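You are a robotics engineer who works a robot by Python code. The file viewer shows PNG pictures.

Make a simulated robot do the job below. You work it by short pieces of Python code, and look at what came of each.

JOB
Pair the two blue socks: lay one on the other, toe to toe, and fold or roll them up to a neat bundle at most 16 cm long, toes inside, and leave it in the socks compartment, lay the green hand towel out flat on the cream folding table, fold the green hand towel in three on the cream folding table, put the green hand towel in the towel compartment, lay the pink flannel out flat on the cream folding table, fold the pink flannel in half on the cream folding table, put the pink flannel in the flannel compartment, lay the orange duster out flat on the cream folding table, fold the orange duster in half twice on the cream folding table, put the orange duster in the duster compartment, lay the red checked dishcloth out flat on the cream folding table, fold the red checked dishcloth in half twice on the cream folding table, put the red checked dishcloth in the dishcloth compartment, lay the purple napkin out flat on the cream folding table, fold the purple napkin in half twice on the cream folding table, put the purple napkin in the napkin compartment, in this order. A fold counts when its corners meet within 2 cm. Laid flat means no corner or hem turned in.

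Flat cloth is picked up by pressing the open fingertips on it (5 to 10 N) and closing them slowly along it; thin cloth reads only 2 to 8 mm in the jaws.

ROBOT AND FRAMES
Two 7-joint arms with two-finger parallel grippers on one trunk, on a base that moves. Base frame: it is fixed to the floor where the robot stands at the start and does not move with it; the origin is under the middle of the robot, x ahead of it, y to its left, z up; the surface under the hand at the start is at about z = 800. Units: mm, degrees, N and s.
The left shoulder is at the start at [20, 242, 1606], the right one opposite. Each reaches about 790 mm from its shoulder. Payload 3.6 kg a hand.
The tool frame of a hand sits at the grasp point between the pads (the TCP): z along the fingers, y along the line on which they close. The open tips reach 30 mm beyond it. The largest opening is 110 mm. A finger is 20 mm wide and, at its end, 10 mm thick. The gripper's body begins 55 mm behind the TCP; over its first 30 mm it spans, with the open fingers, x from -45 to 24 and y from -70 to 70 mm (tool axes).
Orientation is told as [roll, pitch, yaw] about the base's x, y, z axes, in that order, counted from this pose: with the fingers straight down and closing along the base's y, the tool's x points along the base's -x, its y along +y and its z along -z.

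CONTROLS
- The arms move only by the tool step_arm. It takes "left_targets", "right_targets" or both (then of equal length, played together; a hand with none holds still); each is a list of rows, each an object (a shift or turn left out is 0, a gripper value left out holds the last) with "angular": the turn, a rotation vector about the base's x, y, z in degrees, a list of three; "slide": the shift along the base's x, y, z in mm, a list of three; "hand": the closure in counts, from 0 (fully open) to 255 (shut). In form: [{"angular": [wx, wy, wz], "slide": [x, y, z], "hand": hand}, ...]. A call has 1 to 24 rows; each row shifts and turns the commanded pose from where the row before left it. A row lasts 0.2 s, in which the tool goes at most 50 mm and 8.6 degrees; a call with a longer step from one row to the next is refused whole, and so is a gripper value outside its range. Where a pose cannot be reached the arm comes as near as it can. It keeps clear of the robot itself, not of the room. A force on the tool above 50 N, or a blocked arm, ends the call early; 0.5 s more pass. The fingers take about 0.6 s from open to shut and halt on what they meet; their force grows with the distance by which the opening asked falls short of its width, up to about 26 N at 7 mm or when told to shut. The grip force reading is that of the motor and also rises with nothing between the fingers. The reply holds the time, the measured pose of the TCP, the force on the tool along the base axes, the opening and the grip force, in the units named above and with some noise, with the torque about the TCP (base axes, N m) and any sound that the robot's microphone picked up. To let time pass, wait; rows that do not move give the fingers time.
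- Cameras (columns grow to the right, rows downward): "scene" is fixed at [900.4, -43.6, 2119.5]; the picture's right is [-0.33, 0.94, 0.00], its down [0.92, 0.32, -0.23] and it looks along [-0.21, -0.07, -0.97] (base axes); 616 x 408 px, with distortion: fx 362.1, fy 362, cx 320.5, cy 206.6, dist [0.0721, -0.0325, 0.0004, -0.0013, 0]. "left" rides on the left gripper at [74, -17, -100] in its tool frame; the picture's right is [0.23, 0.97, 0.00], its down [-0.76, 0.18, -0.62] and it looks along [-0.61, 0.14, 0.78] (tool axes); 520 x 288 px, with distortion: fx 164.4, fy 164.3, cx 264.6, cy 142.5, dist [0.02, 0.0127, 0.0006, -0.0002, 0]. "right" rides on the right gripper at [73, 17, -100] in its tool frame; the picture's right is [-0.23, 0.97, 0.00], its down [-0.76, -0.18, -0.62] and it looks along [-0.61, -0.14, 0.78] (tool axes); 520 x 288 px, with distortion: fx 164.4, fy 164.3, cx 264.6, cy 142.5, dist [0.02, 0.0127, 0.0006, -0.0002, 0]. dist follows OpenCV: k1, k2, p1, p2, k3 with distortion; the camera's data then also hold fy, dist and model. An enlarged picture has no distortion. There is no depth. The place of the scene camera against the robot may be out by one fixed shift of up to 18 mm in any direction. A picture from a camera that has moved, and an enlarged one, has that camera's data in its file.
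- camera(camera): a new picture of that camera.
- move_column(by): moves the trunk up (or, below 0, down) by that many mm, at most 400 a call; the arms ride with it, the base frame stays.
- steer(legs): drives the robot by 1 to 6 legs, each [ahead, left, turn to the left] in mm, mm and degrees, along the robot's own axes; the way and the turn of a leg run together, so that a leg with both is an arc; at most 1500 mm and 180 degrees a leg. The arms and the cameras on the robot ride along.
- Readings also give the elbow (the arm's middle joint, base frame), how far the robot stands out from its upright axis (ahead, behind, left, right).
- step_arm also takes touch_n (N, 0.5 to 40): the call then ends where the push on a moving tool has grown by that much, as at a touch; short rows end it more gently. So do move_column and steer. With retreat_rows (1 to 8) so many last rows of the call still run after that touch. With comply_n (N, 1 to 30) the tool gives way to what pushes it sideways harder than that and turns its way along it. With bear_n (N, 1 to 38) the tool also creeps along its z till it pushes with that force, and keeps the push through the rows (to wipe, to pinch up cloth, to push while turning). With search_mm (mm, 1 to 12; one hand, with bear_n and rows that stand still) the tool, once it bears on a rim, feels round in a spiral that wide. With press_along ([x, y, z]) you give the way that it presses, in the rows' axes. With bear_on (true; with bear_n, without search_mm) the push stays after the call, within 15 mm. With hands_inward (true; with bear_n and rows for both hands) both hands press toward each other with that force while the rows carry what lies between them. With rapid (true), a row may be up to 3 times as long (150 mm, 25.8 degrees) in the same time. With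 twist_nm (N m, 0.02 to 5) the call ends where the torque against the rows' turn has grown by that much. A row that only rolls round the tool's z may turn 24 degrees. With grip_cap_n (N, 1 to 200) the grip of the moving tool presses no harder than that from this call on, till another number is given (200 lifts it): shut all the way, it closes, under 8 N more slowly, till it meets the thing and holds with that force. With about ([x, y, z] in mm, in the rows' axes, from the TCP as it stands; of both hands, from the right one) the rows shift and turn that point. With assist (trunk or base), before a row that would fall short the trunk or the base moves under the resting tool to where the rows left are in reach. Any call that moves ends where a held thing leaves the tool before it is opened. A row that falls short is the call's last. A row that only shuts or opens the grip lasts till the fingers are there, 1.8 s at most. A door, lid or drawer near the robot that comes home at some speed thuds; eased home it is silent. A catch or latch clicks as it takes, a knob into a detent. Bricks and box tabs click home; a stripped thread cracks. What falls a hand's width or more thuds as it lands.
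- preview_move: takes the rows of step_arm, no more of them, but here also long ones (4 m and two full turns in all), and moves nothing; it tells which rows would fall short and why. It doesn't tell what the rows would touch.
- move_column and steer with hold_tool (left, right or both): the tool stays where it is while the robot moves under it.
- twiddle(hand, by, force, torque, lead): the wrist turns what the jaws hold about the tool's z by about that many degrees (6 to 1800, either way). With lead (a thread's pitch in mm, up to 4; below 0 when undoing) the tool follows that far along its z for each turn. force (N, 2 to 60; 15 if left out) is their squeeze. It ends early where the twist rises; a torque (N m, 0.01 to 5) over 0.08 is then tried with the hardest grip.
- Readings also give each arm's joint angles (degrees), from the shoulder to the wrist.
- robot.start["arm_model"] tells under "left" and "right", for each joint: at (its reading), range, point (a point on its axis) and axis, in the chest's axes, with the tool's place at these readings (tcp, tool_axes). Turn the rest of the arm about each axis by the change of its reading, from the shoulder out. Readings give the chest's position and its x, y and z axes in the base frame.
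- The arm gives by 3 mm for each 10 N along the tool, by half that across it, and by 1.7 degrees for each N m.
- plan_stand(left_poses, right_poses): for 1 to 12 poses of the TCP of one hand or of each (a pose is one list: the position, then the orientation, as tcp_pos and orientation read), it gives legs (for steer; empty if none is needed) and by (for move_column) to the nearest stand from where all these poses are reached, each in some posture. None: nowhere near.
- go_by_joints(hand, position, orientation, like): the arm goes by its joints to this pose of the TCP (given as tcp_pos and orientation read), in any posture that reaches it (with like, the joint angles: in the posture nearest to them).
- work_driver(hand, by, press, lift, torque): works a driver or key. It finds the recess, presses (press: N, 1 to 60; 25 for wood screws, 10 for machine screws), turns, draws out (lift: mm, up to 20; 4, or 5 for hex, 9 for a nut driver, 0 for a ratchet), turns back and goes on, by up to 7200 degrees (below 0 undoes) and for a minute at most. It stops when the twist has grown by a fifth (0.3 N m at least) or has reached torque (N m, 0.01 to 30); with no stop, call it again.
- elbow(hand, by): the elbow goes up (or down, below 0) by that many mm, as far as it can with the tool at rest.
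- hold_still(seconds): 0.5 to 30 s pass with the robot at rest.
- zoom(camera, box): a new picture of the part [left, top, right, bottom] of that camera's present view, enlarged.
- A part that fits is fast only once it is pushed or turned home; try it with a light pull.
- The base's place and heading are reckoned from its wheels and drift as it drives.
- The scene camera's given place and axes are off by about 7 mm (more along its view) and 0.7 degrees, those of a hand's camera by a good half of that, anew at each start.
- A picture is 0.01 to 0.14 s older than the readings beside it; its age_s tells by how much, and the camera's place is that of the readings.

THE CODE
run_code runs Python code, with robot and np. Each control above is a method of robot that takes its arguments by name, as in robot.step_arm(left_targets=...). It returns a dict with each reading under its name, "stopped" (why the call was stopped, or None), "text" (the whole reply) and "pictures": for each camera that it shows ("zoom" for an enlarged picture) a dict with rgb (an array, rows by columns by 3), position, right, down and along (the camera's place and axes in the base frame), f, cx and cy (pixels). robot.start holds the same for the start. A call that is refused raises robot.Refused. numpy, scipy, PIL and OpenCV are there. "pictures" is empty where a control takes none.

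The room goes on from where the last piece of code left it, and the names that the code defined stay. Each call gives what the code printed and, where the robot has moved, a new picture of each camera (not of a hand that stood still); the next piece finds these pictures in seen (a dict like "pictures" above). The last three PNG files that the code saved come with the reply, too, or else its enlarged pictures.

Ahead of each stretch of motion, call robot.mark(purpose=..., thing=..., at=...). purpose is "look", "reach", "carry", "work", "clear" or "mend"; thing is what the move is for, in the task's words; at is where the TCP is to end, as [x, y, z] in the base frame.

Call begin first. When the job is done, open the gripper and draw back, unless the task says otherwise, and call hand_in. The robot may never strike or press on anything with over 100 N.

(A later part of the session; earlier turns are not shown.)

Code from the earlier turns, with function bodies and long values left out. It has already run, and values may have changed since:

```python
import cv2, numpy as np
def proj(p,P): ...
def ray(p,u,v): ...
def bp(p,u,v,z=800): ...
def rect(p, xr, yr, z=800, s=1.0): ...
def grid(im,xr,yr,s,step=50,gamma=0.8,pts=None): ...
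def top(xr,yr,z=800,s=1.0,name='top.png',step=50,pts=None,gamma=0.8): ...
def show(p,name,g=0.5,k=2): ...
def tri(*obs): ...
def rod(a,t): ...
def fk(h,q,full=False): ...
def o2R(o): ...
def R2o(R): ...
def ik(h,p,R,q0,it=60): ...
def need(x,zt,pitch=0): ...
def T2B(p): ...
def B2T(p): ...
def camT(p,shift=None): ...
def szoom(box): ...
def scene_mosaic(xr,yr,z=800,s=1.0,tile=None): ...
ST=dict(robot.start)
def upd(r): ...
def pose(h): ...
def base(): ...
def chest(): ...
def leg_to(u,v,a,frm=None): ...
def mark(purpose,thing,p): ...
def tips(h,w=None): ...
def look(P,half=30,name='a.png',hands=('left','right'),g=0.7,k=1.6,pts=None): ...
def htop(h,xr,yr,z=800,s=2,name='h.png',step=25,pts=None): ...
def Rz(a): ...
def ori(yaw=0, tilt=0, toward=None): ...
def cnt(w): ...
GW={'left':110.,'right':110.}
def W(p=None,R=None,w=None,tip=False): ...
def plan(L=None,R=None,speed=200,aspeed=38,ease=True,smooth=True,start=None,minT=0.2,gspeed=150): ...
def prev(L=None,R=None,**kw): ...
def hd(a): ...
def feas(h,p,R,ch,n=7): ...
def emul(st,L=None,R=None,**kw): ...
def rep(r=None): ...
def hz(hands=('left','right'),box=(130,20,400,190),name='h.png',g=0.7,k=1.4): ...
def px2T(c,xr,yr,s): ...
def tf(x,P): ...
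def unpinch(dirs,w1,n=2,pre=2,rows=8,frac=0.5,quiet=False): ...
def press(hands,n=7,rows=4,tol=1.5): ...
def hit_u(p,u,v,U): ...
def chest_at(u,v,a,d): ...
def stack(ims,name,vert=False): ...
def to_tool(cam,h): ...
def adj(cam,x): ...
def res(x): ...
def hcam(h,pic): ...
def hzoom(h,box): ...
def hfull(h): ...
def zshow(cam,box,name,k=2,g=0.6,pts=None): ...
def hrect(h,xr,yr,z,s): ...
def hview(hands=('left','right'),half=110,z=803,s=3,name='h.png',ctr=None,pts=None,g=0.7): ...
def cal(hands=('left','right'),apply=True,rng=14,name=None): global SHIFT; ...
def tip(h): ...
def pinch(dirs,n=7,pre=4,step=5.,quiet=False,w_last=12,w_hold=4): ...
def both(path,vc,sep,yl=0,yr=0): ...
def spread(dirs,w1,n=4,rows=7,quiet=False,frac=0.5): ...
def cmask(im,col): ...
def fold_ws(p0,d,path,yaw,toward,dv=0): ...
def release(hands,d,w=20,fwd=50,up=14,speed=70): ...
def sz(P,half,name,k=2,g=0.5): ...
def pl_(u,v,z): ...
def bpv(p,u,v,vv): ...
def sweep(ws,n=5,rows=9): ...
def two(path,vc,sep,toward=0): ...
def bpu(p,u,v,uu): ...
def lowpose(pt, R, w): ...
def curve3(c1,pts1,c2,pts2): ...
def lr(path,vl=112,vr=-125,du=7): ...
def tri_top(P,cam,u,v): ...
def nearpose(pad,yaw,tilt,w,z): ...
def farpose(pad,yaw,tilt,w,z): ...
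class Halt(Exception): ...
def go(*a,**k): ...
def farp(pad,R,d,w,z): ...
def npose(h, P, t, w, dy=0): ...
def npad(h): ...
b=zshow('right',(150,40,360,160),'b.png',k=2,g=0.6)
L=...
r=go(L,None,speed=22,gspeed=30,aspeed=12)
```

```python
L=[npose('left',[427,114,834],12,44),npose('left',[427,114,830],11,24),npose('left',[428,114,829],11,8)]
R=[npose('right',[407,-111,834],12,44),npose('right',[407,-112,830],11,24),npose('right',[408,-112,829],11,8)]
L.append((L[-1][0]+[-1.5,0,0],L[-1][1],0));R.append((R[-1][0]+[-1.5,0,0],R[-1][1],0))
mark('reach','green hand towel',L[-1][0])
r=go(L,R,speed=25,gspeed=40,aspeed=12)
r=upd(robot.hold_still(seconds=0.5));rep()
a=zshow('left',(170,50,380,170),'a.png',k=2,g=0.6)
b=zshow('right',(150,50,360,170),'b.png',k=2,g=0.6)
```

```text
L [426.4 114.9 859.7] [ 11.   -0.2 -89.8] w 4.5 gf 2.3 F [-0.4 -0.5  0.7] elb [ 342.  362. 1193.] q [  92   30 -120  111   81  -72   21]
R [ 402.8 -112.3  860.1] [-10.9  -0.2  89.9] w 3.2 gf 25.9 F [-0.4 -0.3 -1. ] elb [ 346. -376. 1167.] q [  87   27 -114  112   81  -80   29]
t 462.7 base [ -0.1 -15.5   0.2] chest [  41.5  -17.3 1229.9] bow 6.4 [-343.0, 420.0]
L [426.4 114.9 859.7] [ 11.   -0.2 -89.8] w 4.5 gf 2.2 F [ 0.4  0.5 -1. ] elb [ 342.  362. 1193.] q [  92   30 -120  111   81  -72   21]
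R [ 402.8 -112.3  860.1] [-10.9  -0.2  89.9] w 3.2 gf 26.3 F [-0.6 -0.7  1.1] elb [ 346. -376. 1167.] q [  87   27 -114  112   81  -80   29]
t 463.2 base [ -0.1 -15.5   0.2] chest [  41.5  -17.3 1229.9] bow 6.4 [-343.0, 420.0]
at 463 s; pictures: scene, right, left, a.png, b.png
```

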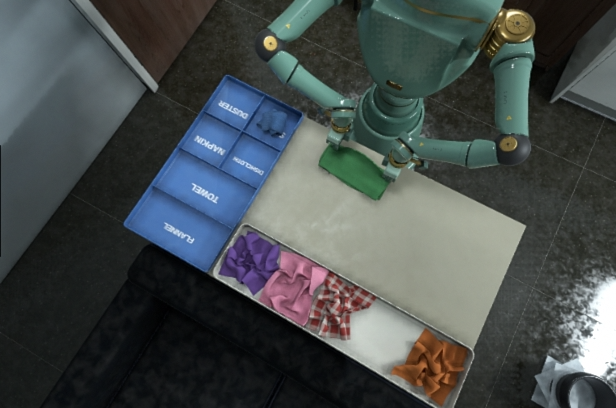

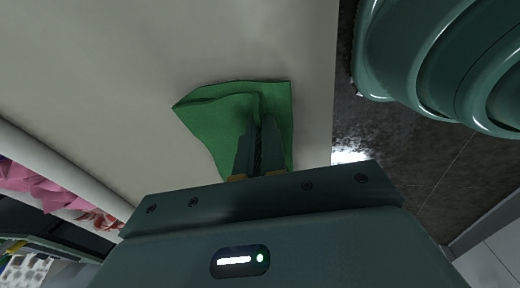

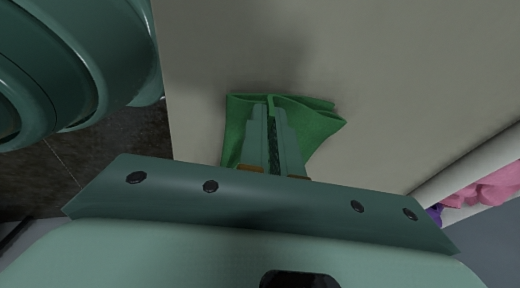

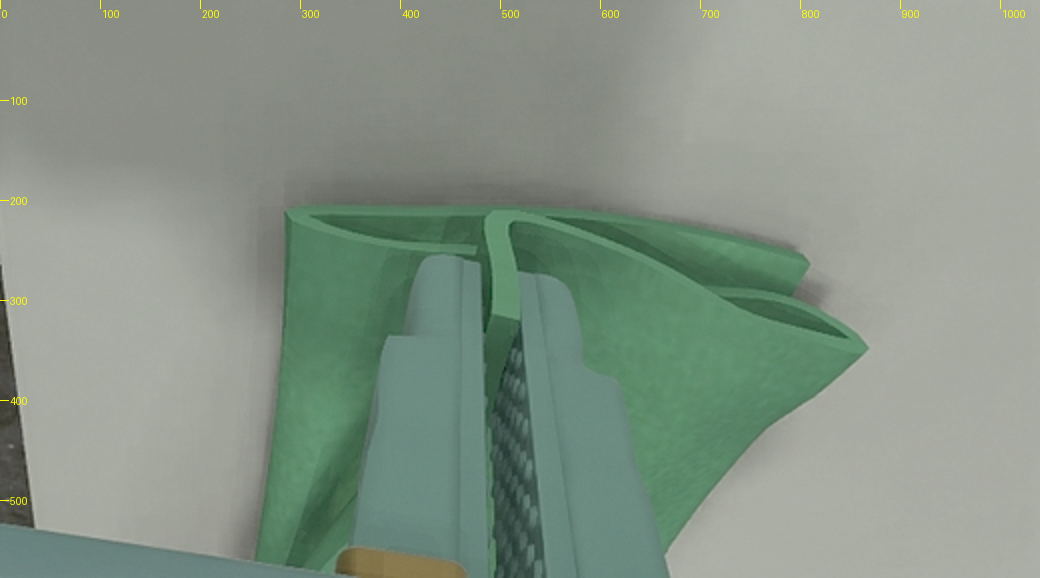

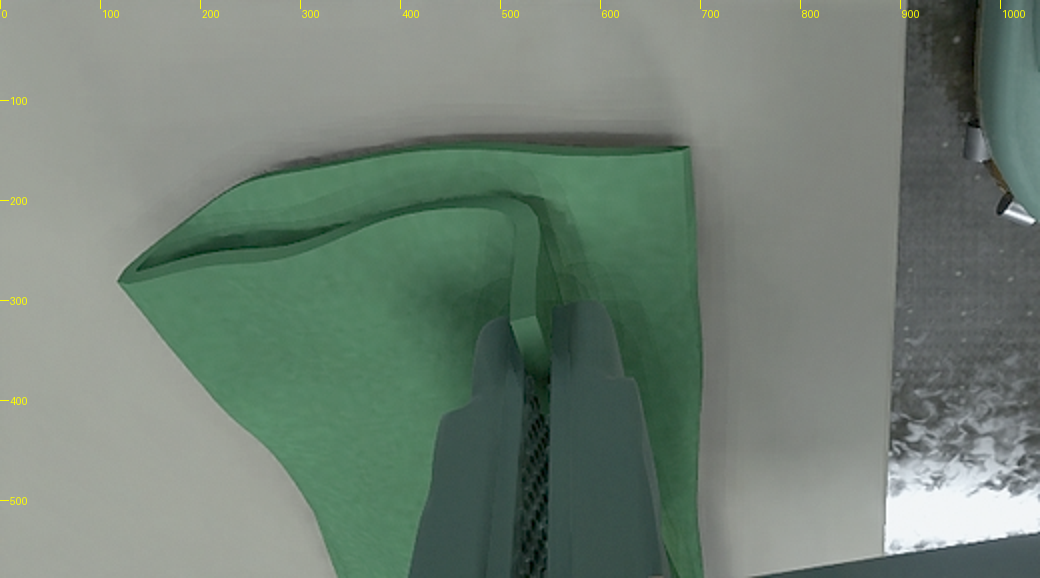

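```python
print('L crease',bp(a,286,210,806),'B',bp(a,808,262,804.5),'nose',bp(a,866,348,812),bp(a,866,348,818))
print('R crease',bp(b,689,150,806),'nose',bp(b,119,281,812),bp(b,119,281,818))
tl=tip('left');tr=tip('right');print(tl,tr)
for z in(838,842,846): print(z,'corner L',bp(a,506,318,z),'corner R',bp(b,523,319,z))
im=top((330,560),(-180,180),z=808,s=3.2,name='top.png',step=20)
print(GW)
```

```text
L crease [396.  120.8 806. ] B [510.4 125.1 804.5] nose [531.8 109.3 812. ] [525.5 112.6 818. ]
R crease [ 382.2 -139.3  806. ] nose [ 516.4 -133.1  812. ] [ 510.1 -135.6  818. ]
[432.1 114.8 830.3] [ 408.5 -112.2  830.6]
838 corner L [431.5 121.7 838. ] corner R [ 411.4 -125.8  838. ]
842 corner L [429.9 124.  842. ] corner R [ 409.8 -128.   842. ]
846 corner L [428.3 126.3 846. ] corner R [ 408.3 -130.3  846. ]
{'left': 0.0, 'right': 0.0}
at 463 s; pictures: top.png
```

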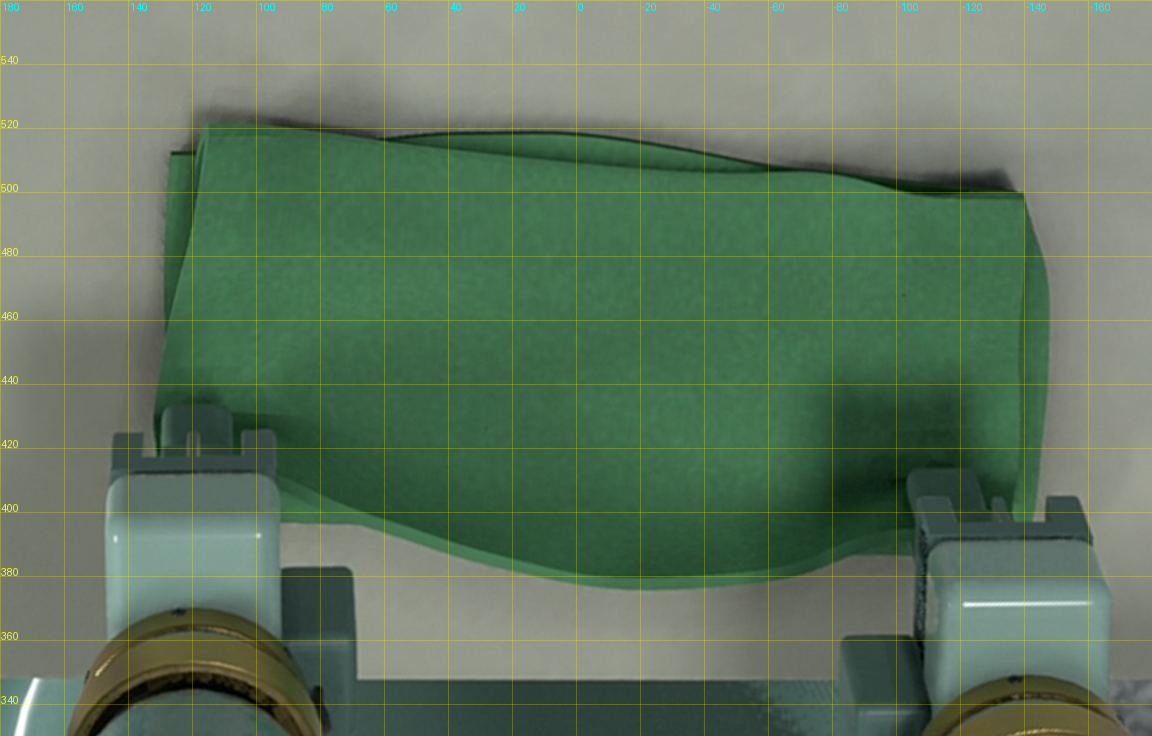

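```python
r=upd(robot.step_arm(left_targets=[{'hand':255,'slide':[0,0,0]}]));print(ST['left_grip_width'],ST['left_gripper_force'])
UN={'left':524,'right':507}
def flap(path):
    return [W([UN['left']+u,vl,z],ori(-90,t,0),tip=True) for u,z,t,vl,vr in path],[W([UN['right']+u,vr,z],ori(90,t,0),tip=True) for u,z,t,vl,vr in path]
L,R=flap([(-76,862,11,115,-116),(-45,895,11,115,-120),(-8,919,11,115,-123),(30,923,11,115,-123),(62,908,11,115,-123),(58,888,11,115,-123)])
print(prev(L,R))
if ST['left_gripper_force']>10:
    mark('work','green hand towel',L[-1][0])
    r=go(L,R,speed=90)
a=zshow('left',(130,20,400,170),'a.png',k=2,g=0.6)
b=zshow('right',(130,20,400,170),'b.png',k=2,g=0.6)
```

```text
4.5 3.0
(7, 'every row is in reach')
at 464 s; pictures: scene, a.png, b.png
```

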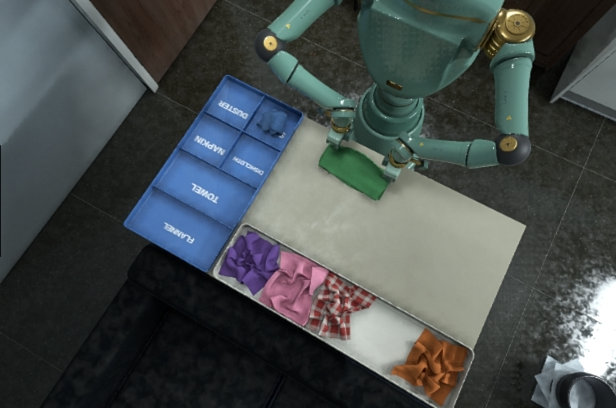

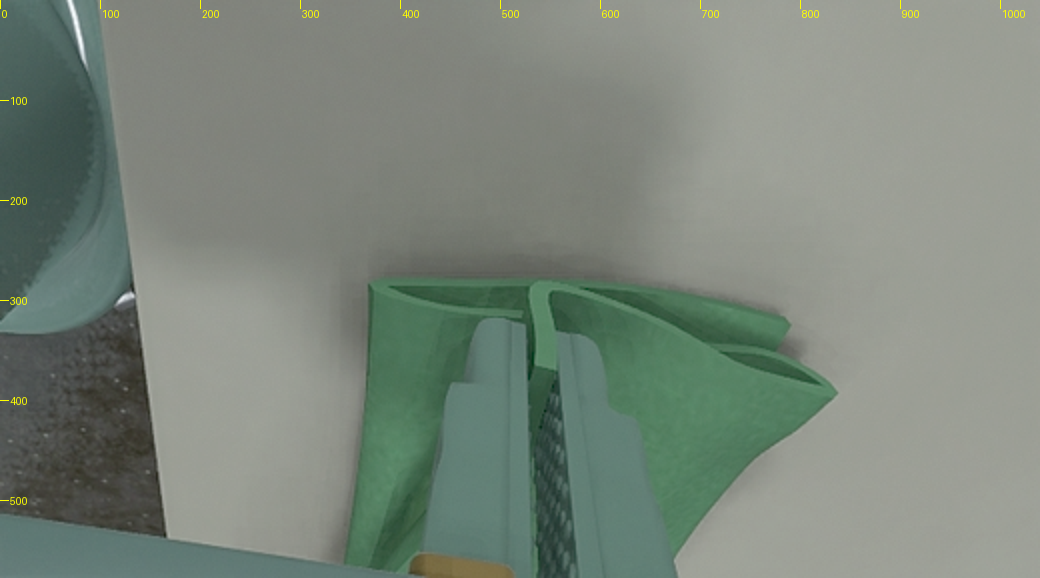

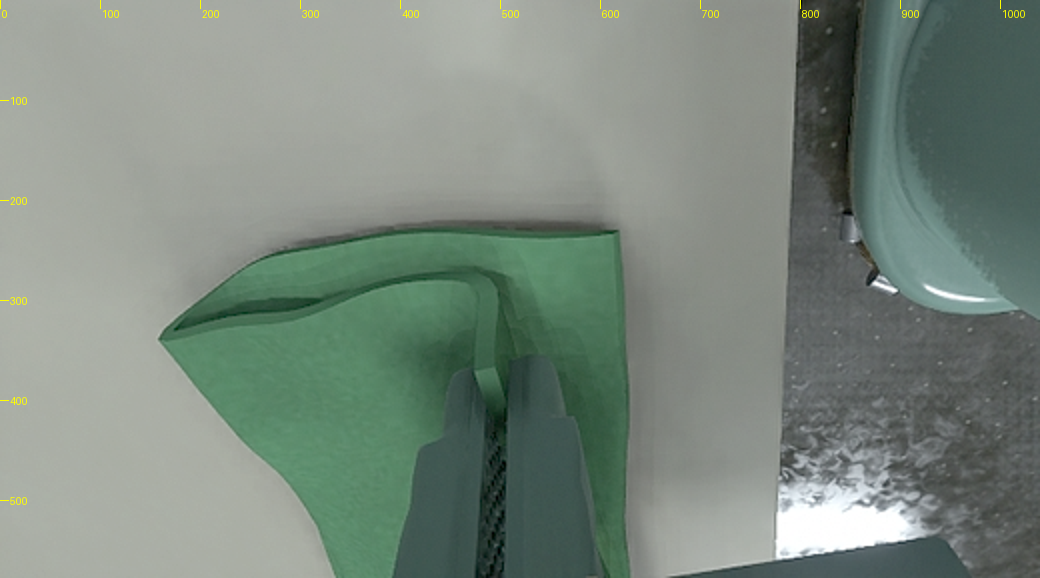

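```python
r=upd(robot.step_arm(left_targets=[{'hand':cnt(9),'slide':[0,0,-1]},{'hand':255,'slide':[0,0,0]}]));print(ST['left_grip_width'],ST['left_gripper_force'])
if ST['left_gripper_force']>10:
    mark('work','green hand towel',L[-1][0])
    r=go(L,R,speed=90)
a=zshow('left',(130,20,400,170),'a.png',k=2,g=0.6)
b=zshow('right',(130,20,400,170),'b.png',k=2,g=0.6)
```

```text
2.9 25.5
L [576.8 114.6 915.7] [ 11.1   0.  -90.1] w 2.9 gf 25.8 F [-0.  -1.2  0.4] elb [ 358.  315. 1207.] q [  95   22 -112   77  104  -73  -11]
R [ 561.6 -122.4  916.9] [-10.9  -0.2  89.9] w 3.2 gf 26.2 F [ 0.6  0.8 -0.6] elb [ 359. -347. 1189.] q [  91   21 -104   80  100  -80   -4]
t 467.4 base [ -0.1 -15.5   0.2] chest [  42.4  -17.8 1228.8] bow 6.5 [-343.0, 420.0]
at 467 s; pictures: scene, right, left, a.png, b.png
```

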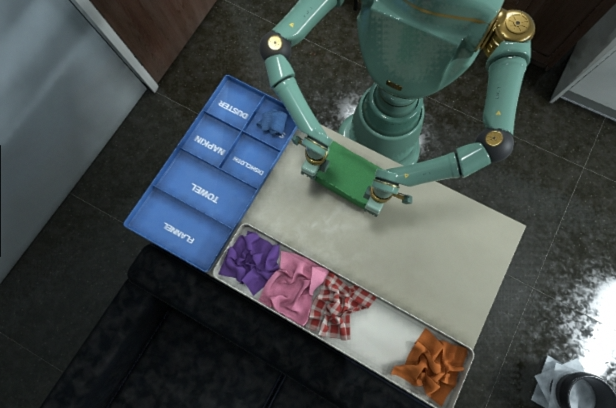

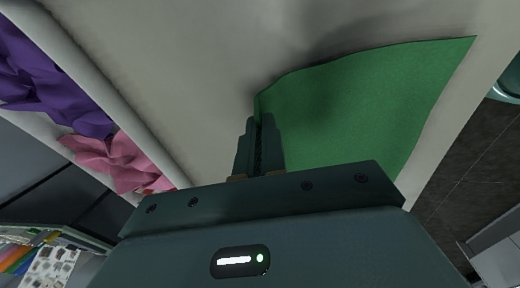

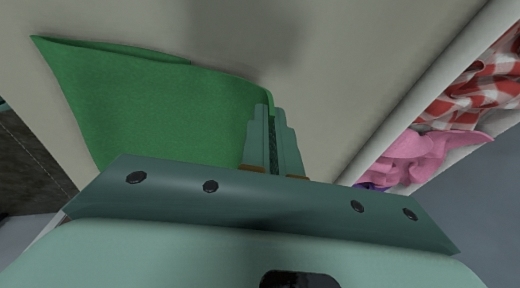

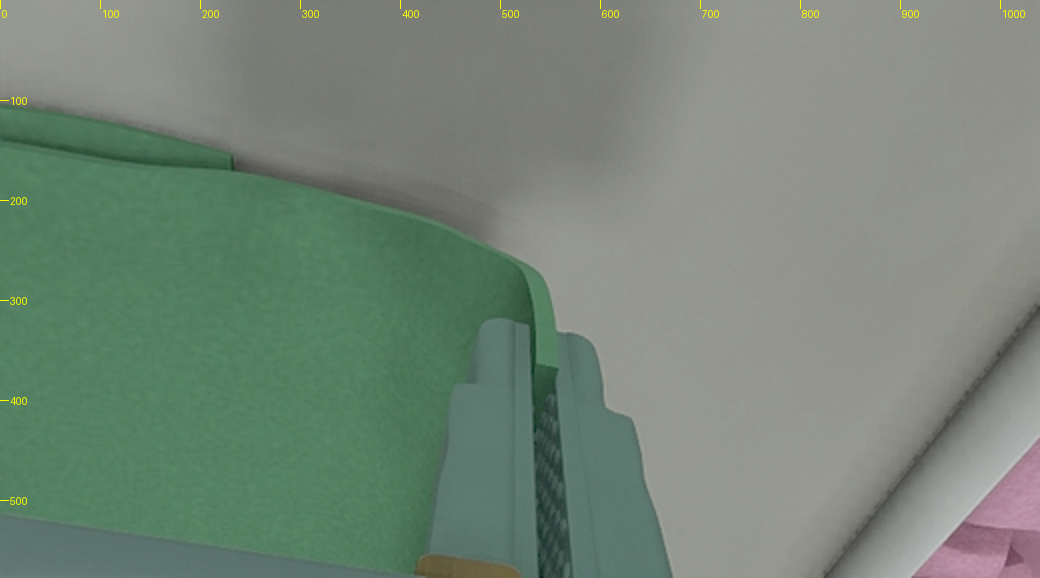

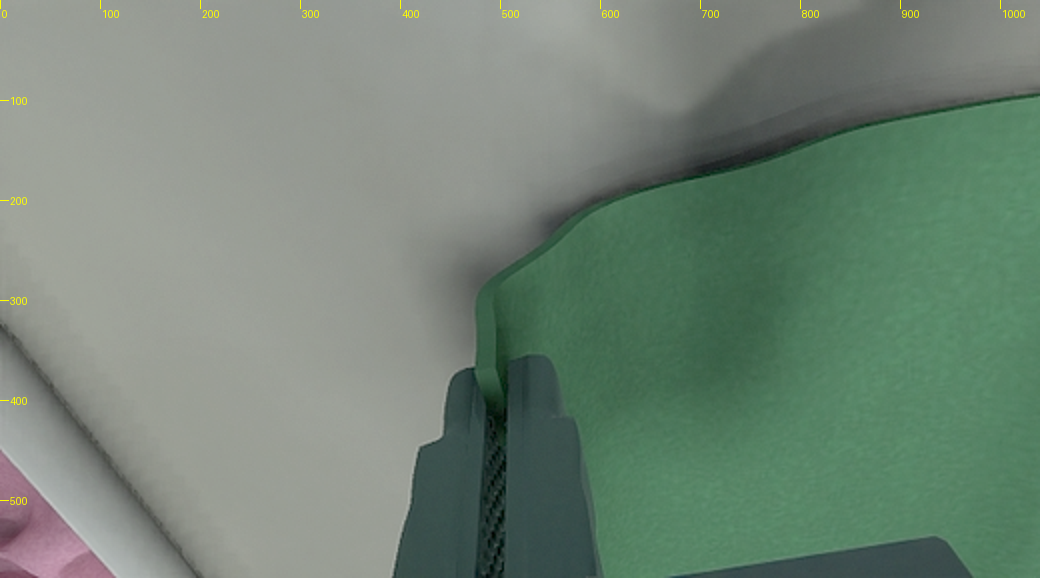

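```python
im=top((330,620),(-180,180),z=808,s=2.8,name='top.png',step=20)
a=zshow('left',(10,10,290,150),'a.png',k=2,g=0.6)
b=zshow('right',(230,10,510,150),'b.png',k=2,g=0.6)
```

```text
at 467 s; pictures: top.png, a.png, b.png
```

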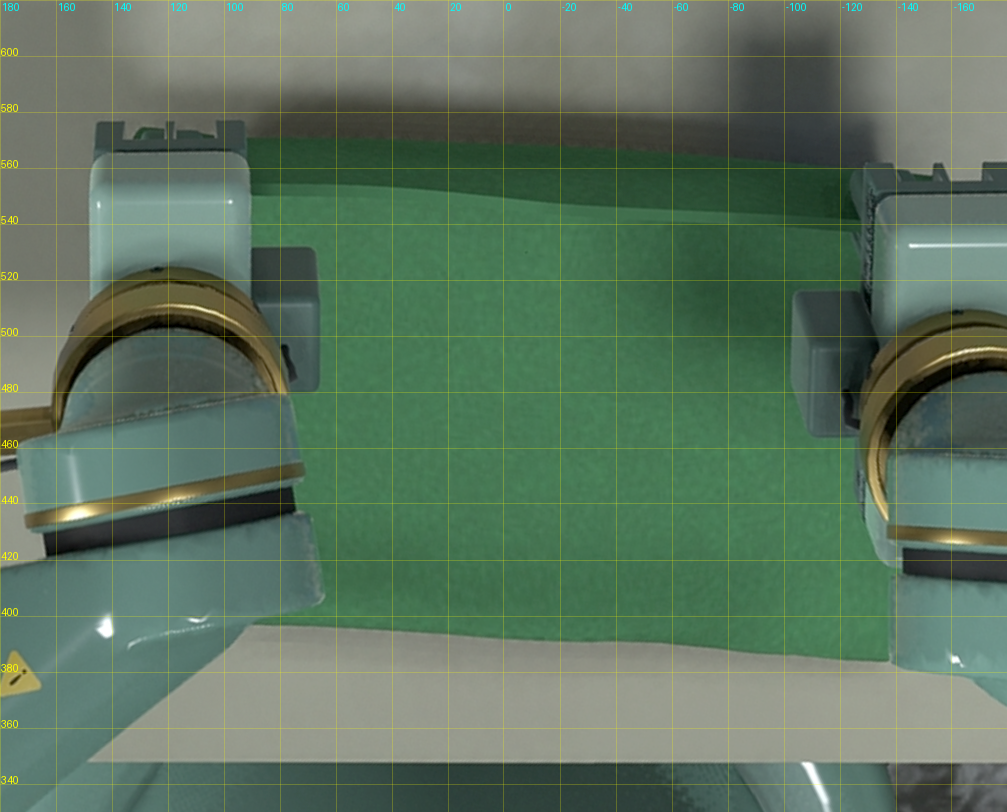

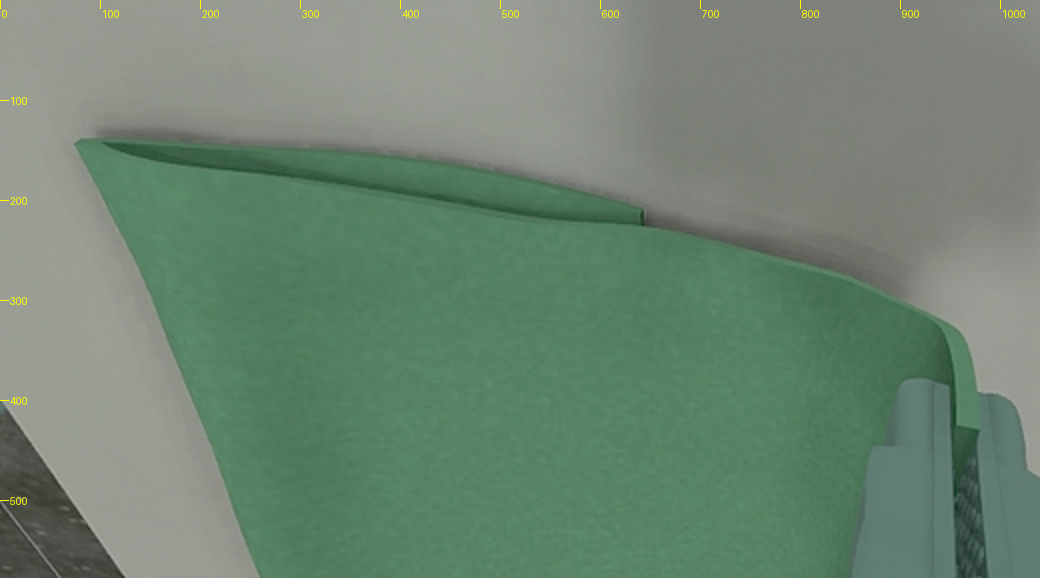

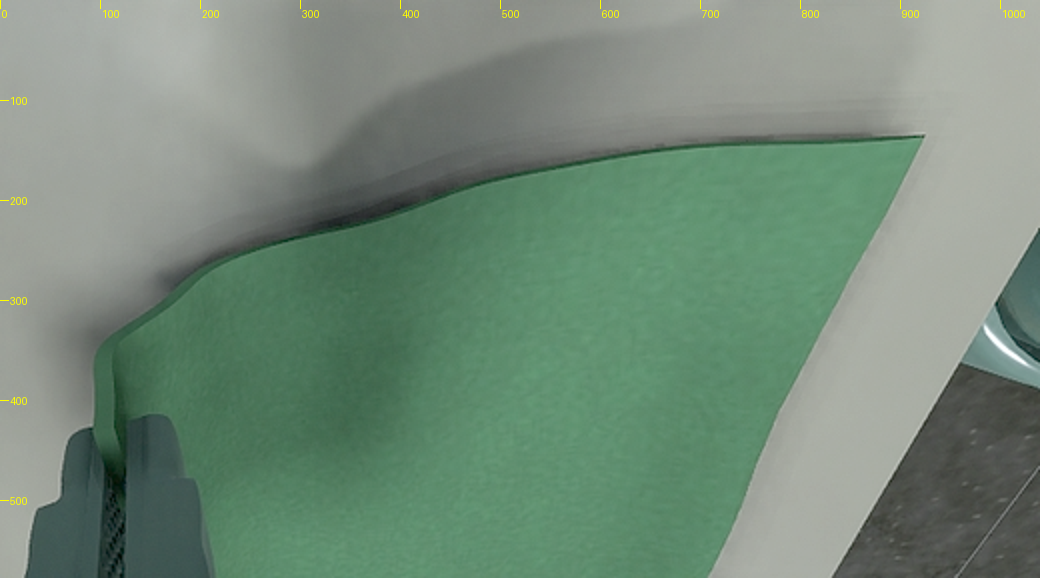

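```python
print('B left',bp(a,643,210,804.5),'mid edge',bp(a,643,226,809),bp(a,720,243,807),'crease',bp(a,76,143,806))
print('R crease',bp(b,924,136,806),'mid edge',[bp(b,*q,809).round() for q in((700,145),(500,180),(380,220),(300,238),(220,263))])
```

```text
B left [511.8 126.3 804.5] mid edge [512.2 123.6 809. ] [531.5 122.  807. ] crease [396.5 119.4 806. ]
R crease [ 386.2 -137.7  806. ] mid edge [array([ 433., -146.,  809.]), array([ 476., -147.,  809.]), array([ 505., -143.,  809.]), array([ 527., -142.,  809.]), array([ 551., -139.,  809.])]
at 467 s; pictures: none, as the robot has not moved
```

```python
UN={'left':523,'right':511}
L,R=flap([(38,893,12,114,-123),(12,894,15,114,-123),(-18,887,20,114,-123),(-48,871,25,113.5,-124),(-72,853,29,113.5,-124),(-88,844,32,113.5,-124),(-99,840,33,113.5,-124)])
print(prev(L,R))
mark('work','green hand towel',L[-1][0])
r=go(L,R,speed=[90,90,90,90,70,50,40])
a=zshow('left',(170,50,410,185),'a.png',k=2,g=0.6)
b=zshow('right',(110,50,350,185),'b.png',k=2,g=0.6)
im=top((330,560),(-180,180),z=808,s=3.2,name='top.png',step=20)
```

```text
(6, 'every row is in reach')
L [406.4 113.2 866.6] [ 32.7   0.4 -90. ] w 2.9 gf 26.1 F [-0.5 -1.3  0.8] elb [ 337.  363. 1169.] q [  88   30 -125  124   52  -89   52]
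R [ 394.5 -124.4  863.7] [-32.9   0.3  90. ] w 3.2 gf 25.4 F [-0.2  1.   0.3] elb [ 334. -386. 1142.] q [  82   28 -119  123   54  -96   53]
t 470.8 base [ -0.1 -15.5   0.2] chest [  40.5  -18.1 1230.4] bow 6.4 [-343.0, 420.0]
at 471 s; pictures: scene, right, left, a.png, b.png, top.png
```

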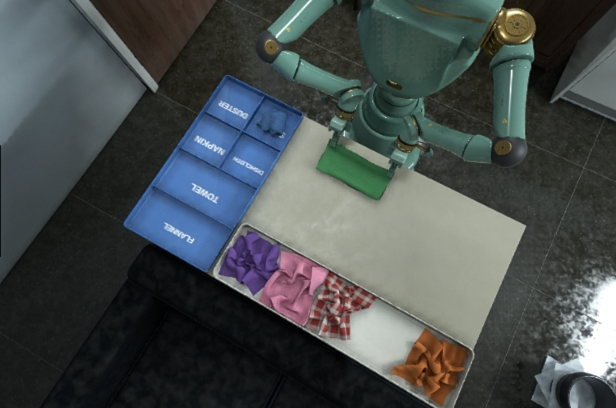

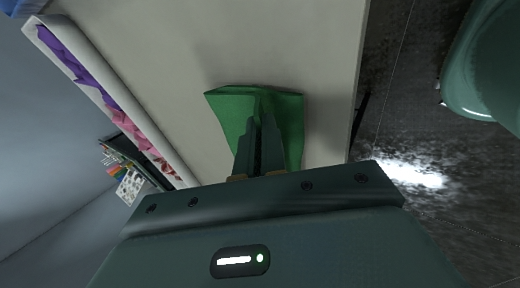

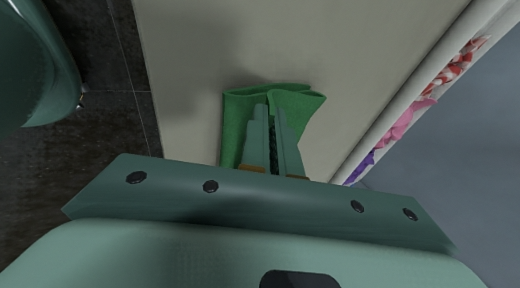

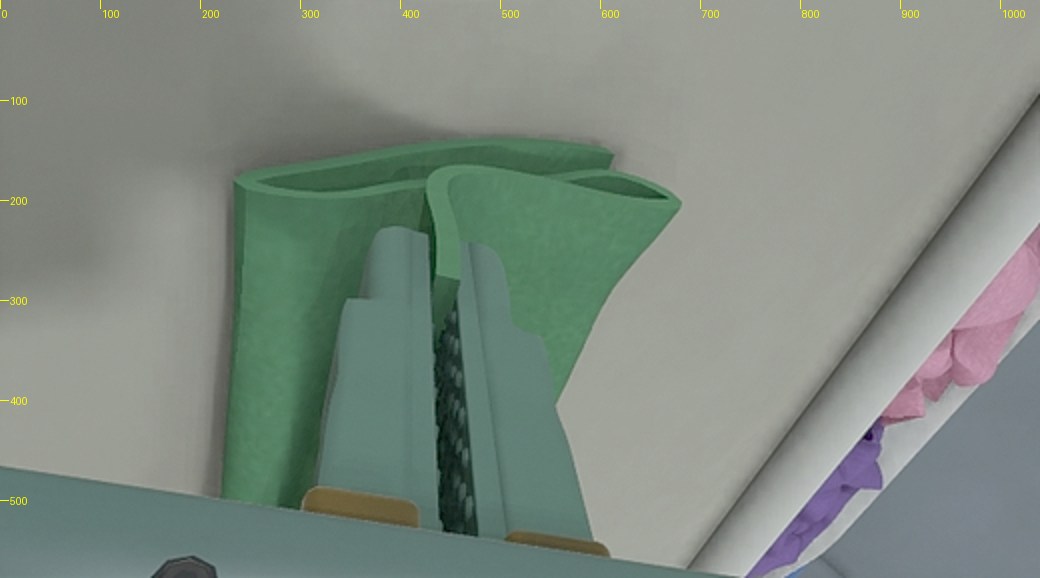

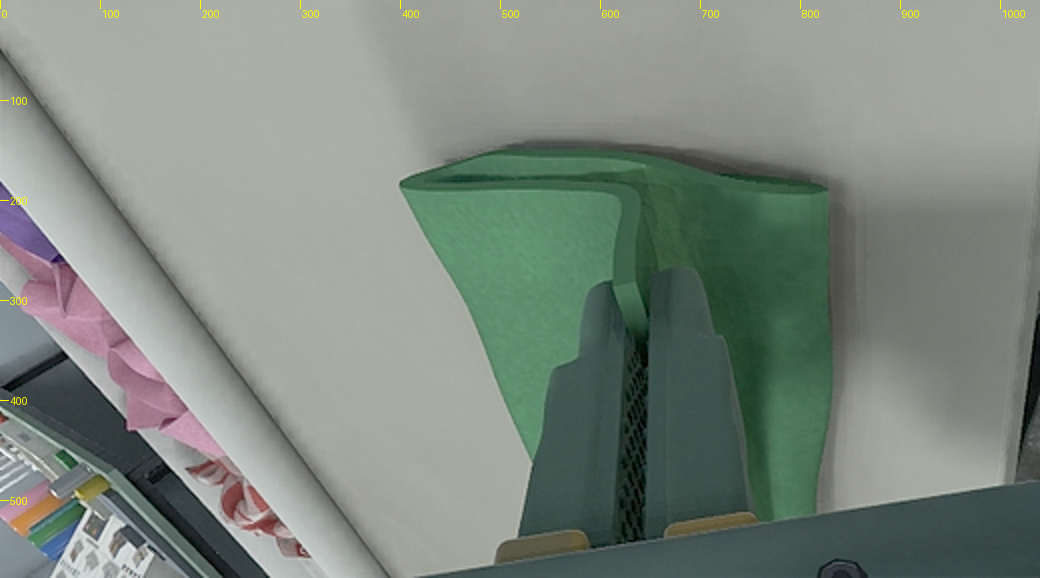

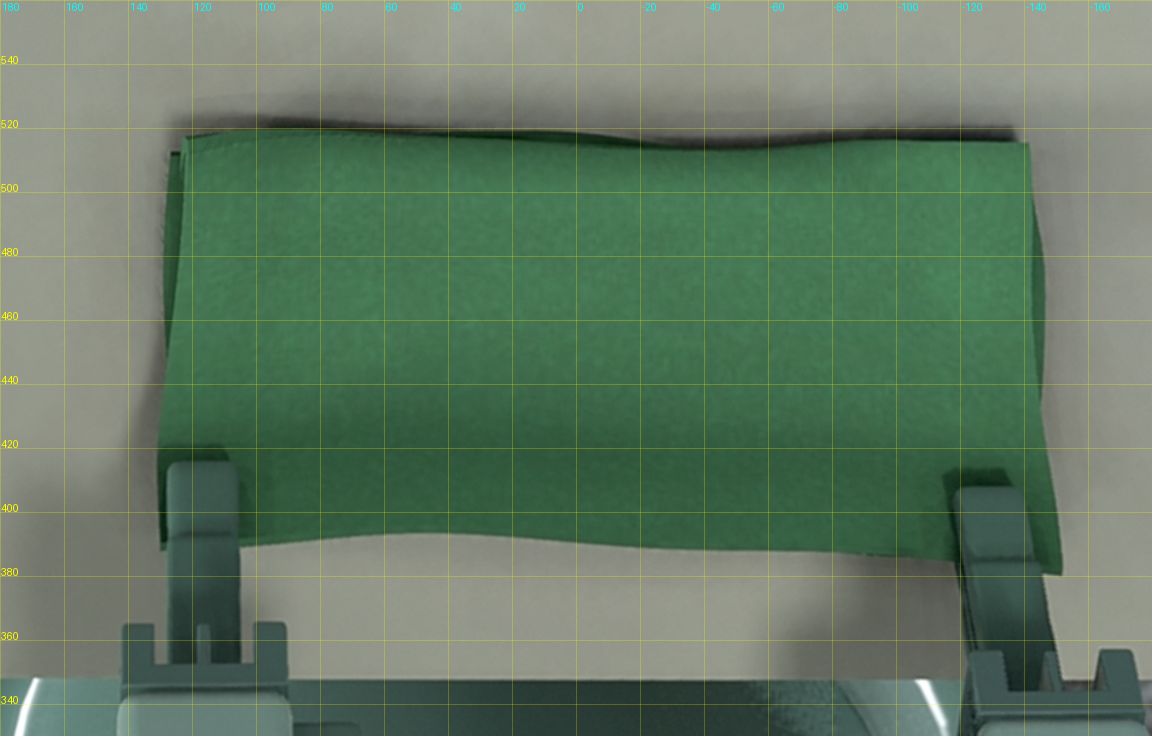

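```python
print('L nose',tri_top([517,121,808],a,682,205),'B',bp(a,613,153,804.5),'crease',bp(a,235,180,808),'corner',tri_top([388,130,808],a,448,277))
print('R nose',tri_top([515,-141,808],b,401,185),'crease',bp(b,828,189,808),'corner',tri_top([380,-152,808],b,625,283))
def prof(c,px,vs):
    P=np.array([bpv(c,*q,v) for q,v in zip(px,np.interp(np.arange(len(px)),[0,len(px)-1],vs))]);print(P.round().tolist(),np.linalg.norm(np.diff(P,axis=0),axis=1).sum())
prof(a,[(448,277),(447,235),(438,190),(450,172),(490,172),(560,183),(620,196),(678,203)],[124,120])
prof(b,[(625,283),(627,235),(630,197),(610,187),(550,186),(480,186),(403,185)],[-143,-139])
a=zshow('left',(270,65,340,110),'a.png',k=2,g=0.6)
b=zshow('right',(190,70,260,110),'b.png',k=2,g=0.6)
```

```text
L nose (array([521.9, 120.4, 824.7]), 0.2) B [509.2 126.9 804.5] crease [394.3 123.3 808. ] corner (array([409. , 129.3, 859.8]), 1.0)
R nose (array([ 517.6, -140.2,  816.1]), 0.7) crease [ 382.9 -140.   808. ] corner (array([ 400.2, -143.8,  856.8]), 1.0)
[[418.0, 124.0, 851.0], [428.0, 123.0, 836.0], [440.0, 123.0, 815.0], [451.0, 122.0, 804.0], [465.0, 122.0, 804.0], [485.0, 121.0, 810.0], [502.0, 121.0, 818.0], [522.0, 120.0, 823.0]] 132.17566335474348
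[[403.0, -143.0, 854.0], [415.0, -142.0, 837.0], [427.0, -142.0, 819.0], [438.0, -141.0, 813.0], [459.0, -140.0, 812.0], [487.0, -140.0, 812.0], [523.0, -139.0, 812.0]] 140.3842011859296
at 471 s; pictures: a.png, b.png
```

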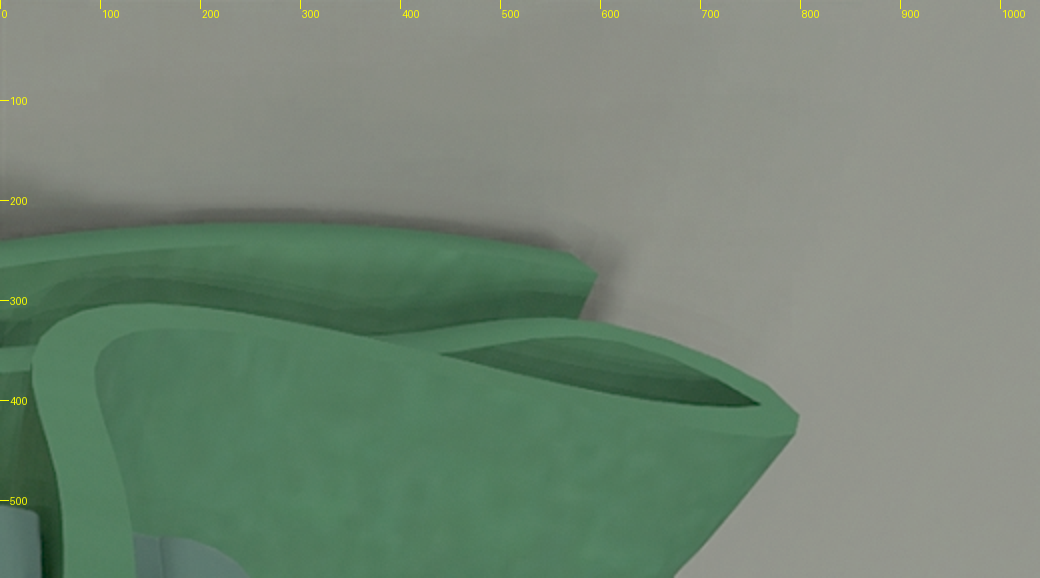

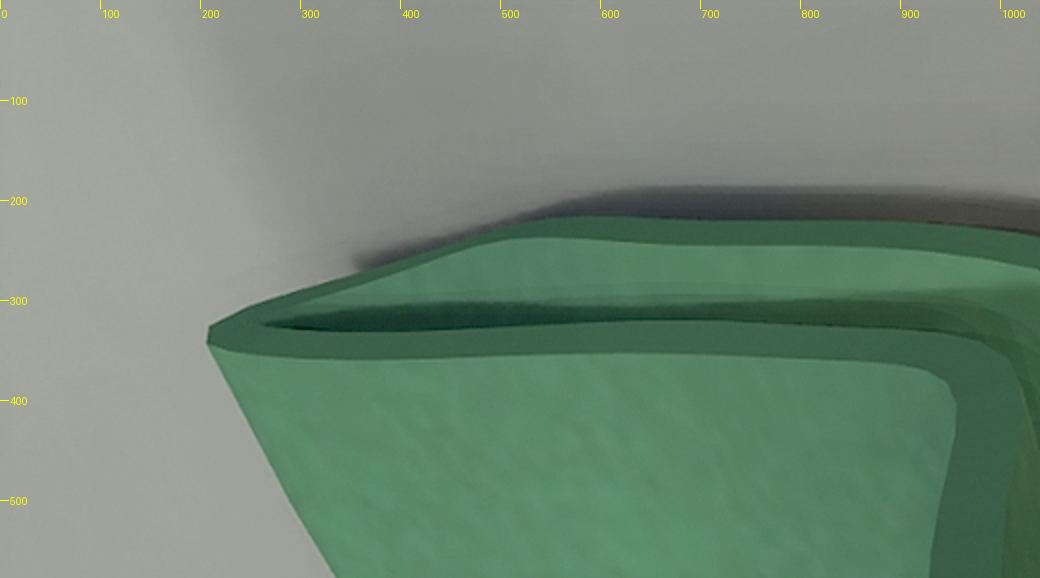

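```python
UN={'left':396.5,'right':385}
vl,vr=113.5,-124
up=[(45,875,25,vl,vr),(70,915,16,vl,vr),(62,955,8,vl,vr),(35,1000,4,vl,vr),(0,1040,0,vl,vr),(-38,1046,0,vl,vr),(-34,1028,0,vl,vr)]
fw=[(-4,1022,0,vl,vr),(41,988,4,vl,vr),(81,948,8,vl,vr),(121,908,11,vl,vr),(158,868,11,vl,vr),(183,842,11,vl,vr)]
L,R=flap(up+fw)
print(prev(L,R,speed=120))
for st in[(0,-15.5,0,378),(-60,-15.5,0,378),(0,-15.5,0,280),(-30,-15.5,0,300)]:
    ch=chest_at(*st)
    print(st,[ (feas('left',L[i][0],L[i][1],ch,3) or [None])[0] for i in(0,4,5,12)],[(feas('right',R[i][0],R[i][1],ch,3) or [None])[0] for i in(0,4,5,12)])
```

```text
(26, 'every row is in reach')
(0, -15.5, 0, 378) [22, 9, 11, 36] [22, 14, 15, 32]
(-60, -15.5, 0, 378) [35, 7, 9, 28] [34, 12, 13, 26]
(0, -15.5, 0, 280) [38, 6, 7, 31] [38, 15, 15, 25]
(-30, -15.5, 0, 300) [41, 6, 7, 23] [38, 14, 15, 23]
at 471 s; pictures: scene
```

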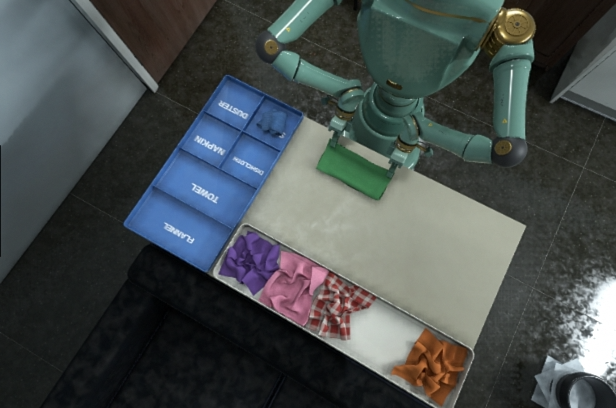

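```python
up=[(45,875,25,vl,vr),(70,915,16,vl,vr),(62,955,10,vl,vr),(35,1000,8,vl,vr),(0,1040,6,vl,vr),(-38,1045,5,vl,vr),(-34,1027,5,vl,vr)]
L,R=flap(up)
mark('work','green hand towel',L[-1][0])
r=go(L,R,speed=130)
a=zshow('left',(170,20,410,155),'a.png',k=2,g=0.6)
b=zshow('right',(110,20,350,155),'b.png',k=2,g=0.6)
im=top((330,560),(-180,180),z=804,s=3.2,name='top.png',step=20)
```

```text
L [ 359.9  112.1 1056.8] [  5.5  -0.1 -89.8] w 2.9 gf 26.7 F [ 0.6  0.5 -0.5] elb [ 306.  387. 1339.] q [ 123   36 -114  131  120  -83   25]
R [ 349.1 -125.3 1059.5] [-5.2  0.  90.2] w 3.2 gf 25.3 F [-0.  -0.4  0.7] elb [ 326. -406. 1313.] q [ 116   33 -105  131  122  -92   33]
t 473.8 base [ -0.1 -15.5   0.2] chest [  42.4  -18.6 1229.8] bow 6.5 [-343.0, 420.0]
at 476 s; pictures: scene, right, left, a.png, b.png, top.png
```

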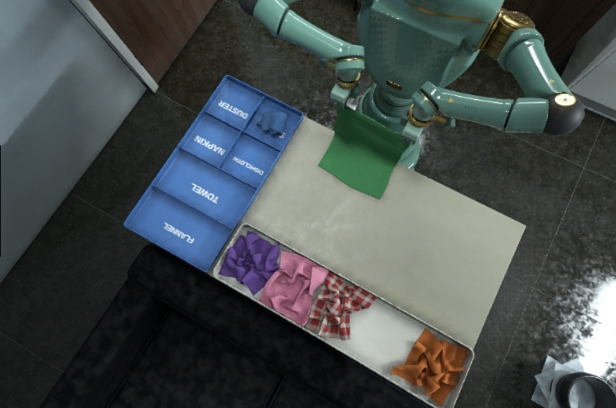

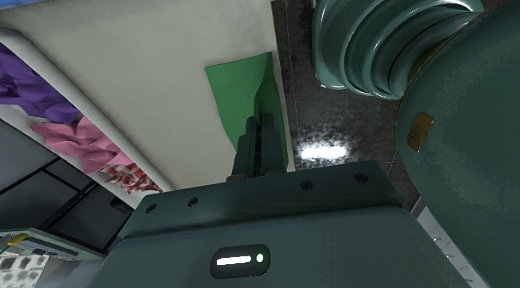

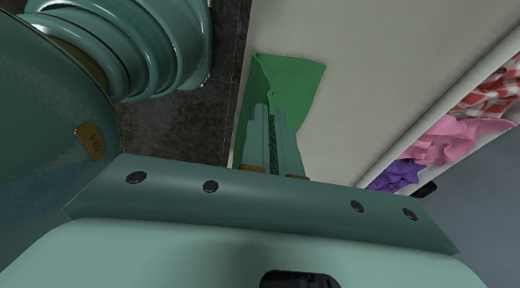

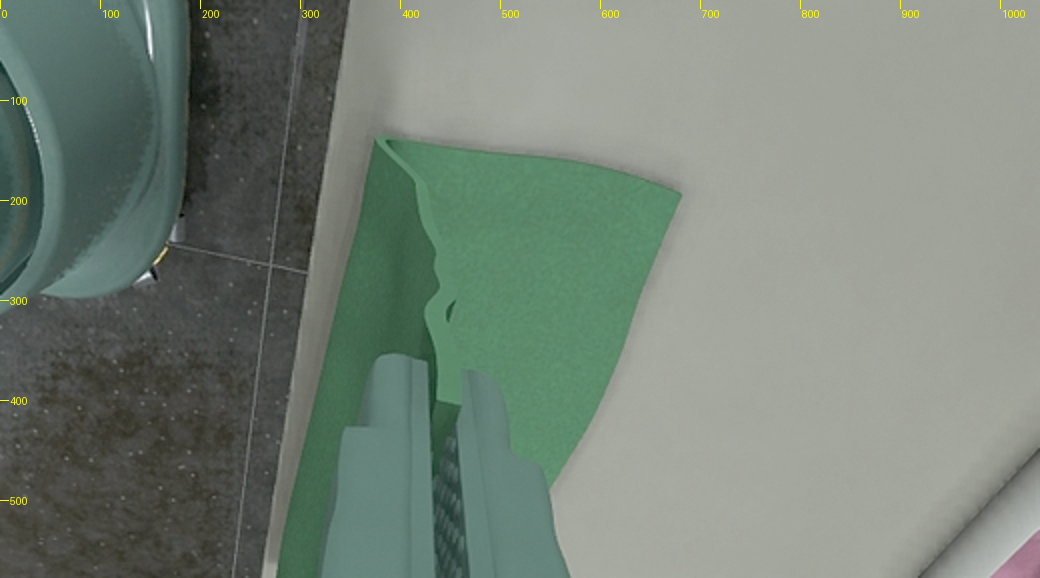

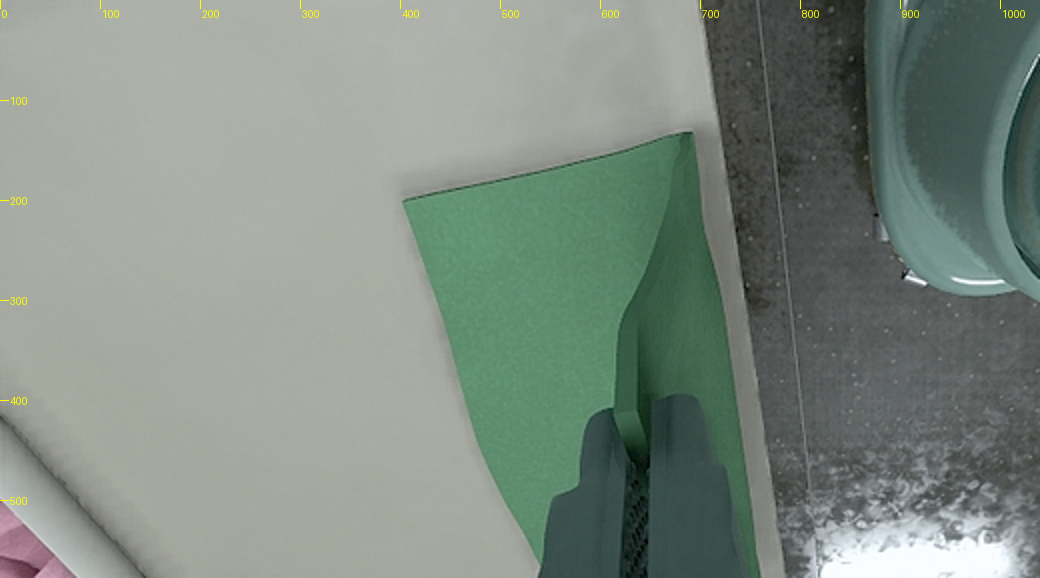

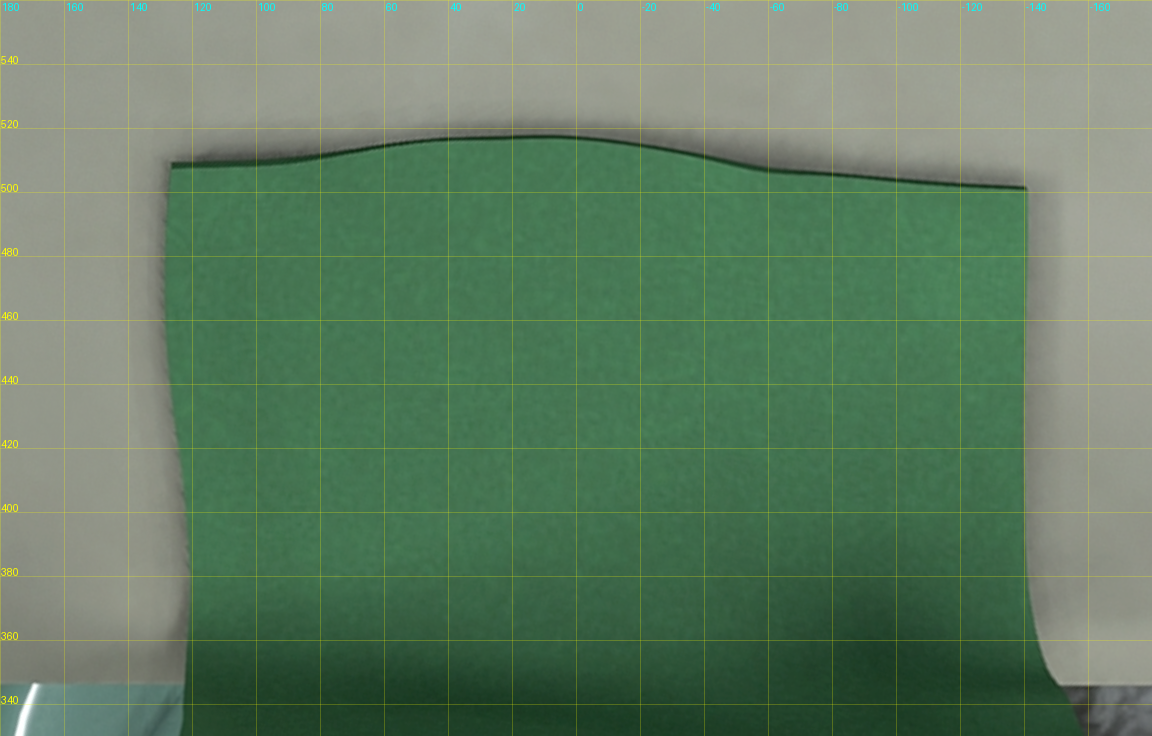

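```python
print('L B',bp(a,682,194,804.5),'foot',bp(a,376,138,806),bp(a,376,138,815))
print('R B',bp(b,404,201,804.5),'foot',bp(b,692,132,806),bp(b,692,132,815))
print(tip('left'),tip('right'))
a=zshow('left',(235,40,305,85),'a.png',k=2,g=0.6)
b=zshow('right',(235,40,305,85),'b.png',k=2,g=0.6)
```

```text
L B [510.9 124.8 804.5] foot [363.8 118.  806. ] [363.  119.6 815. ]
R B [ 497.9 -144.5  804.5] foot [ 354.6 -144.5  806. ] [ 353.8 -146.   815. ]
[ 362.8  112.1 1026.9] [ 351.8 -125.3 1029.6]
at 476 s; pictures: a.png, b.png
```

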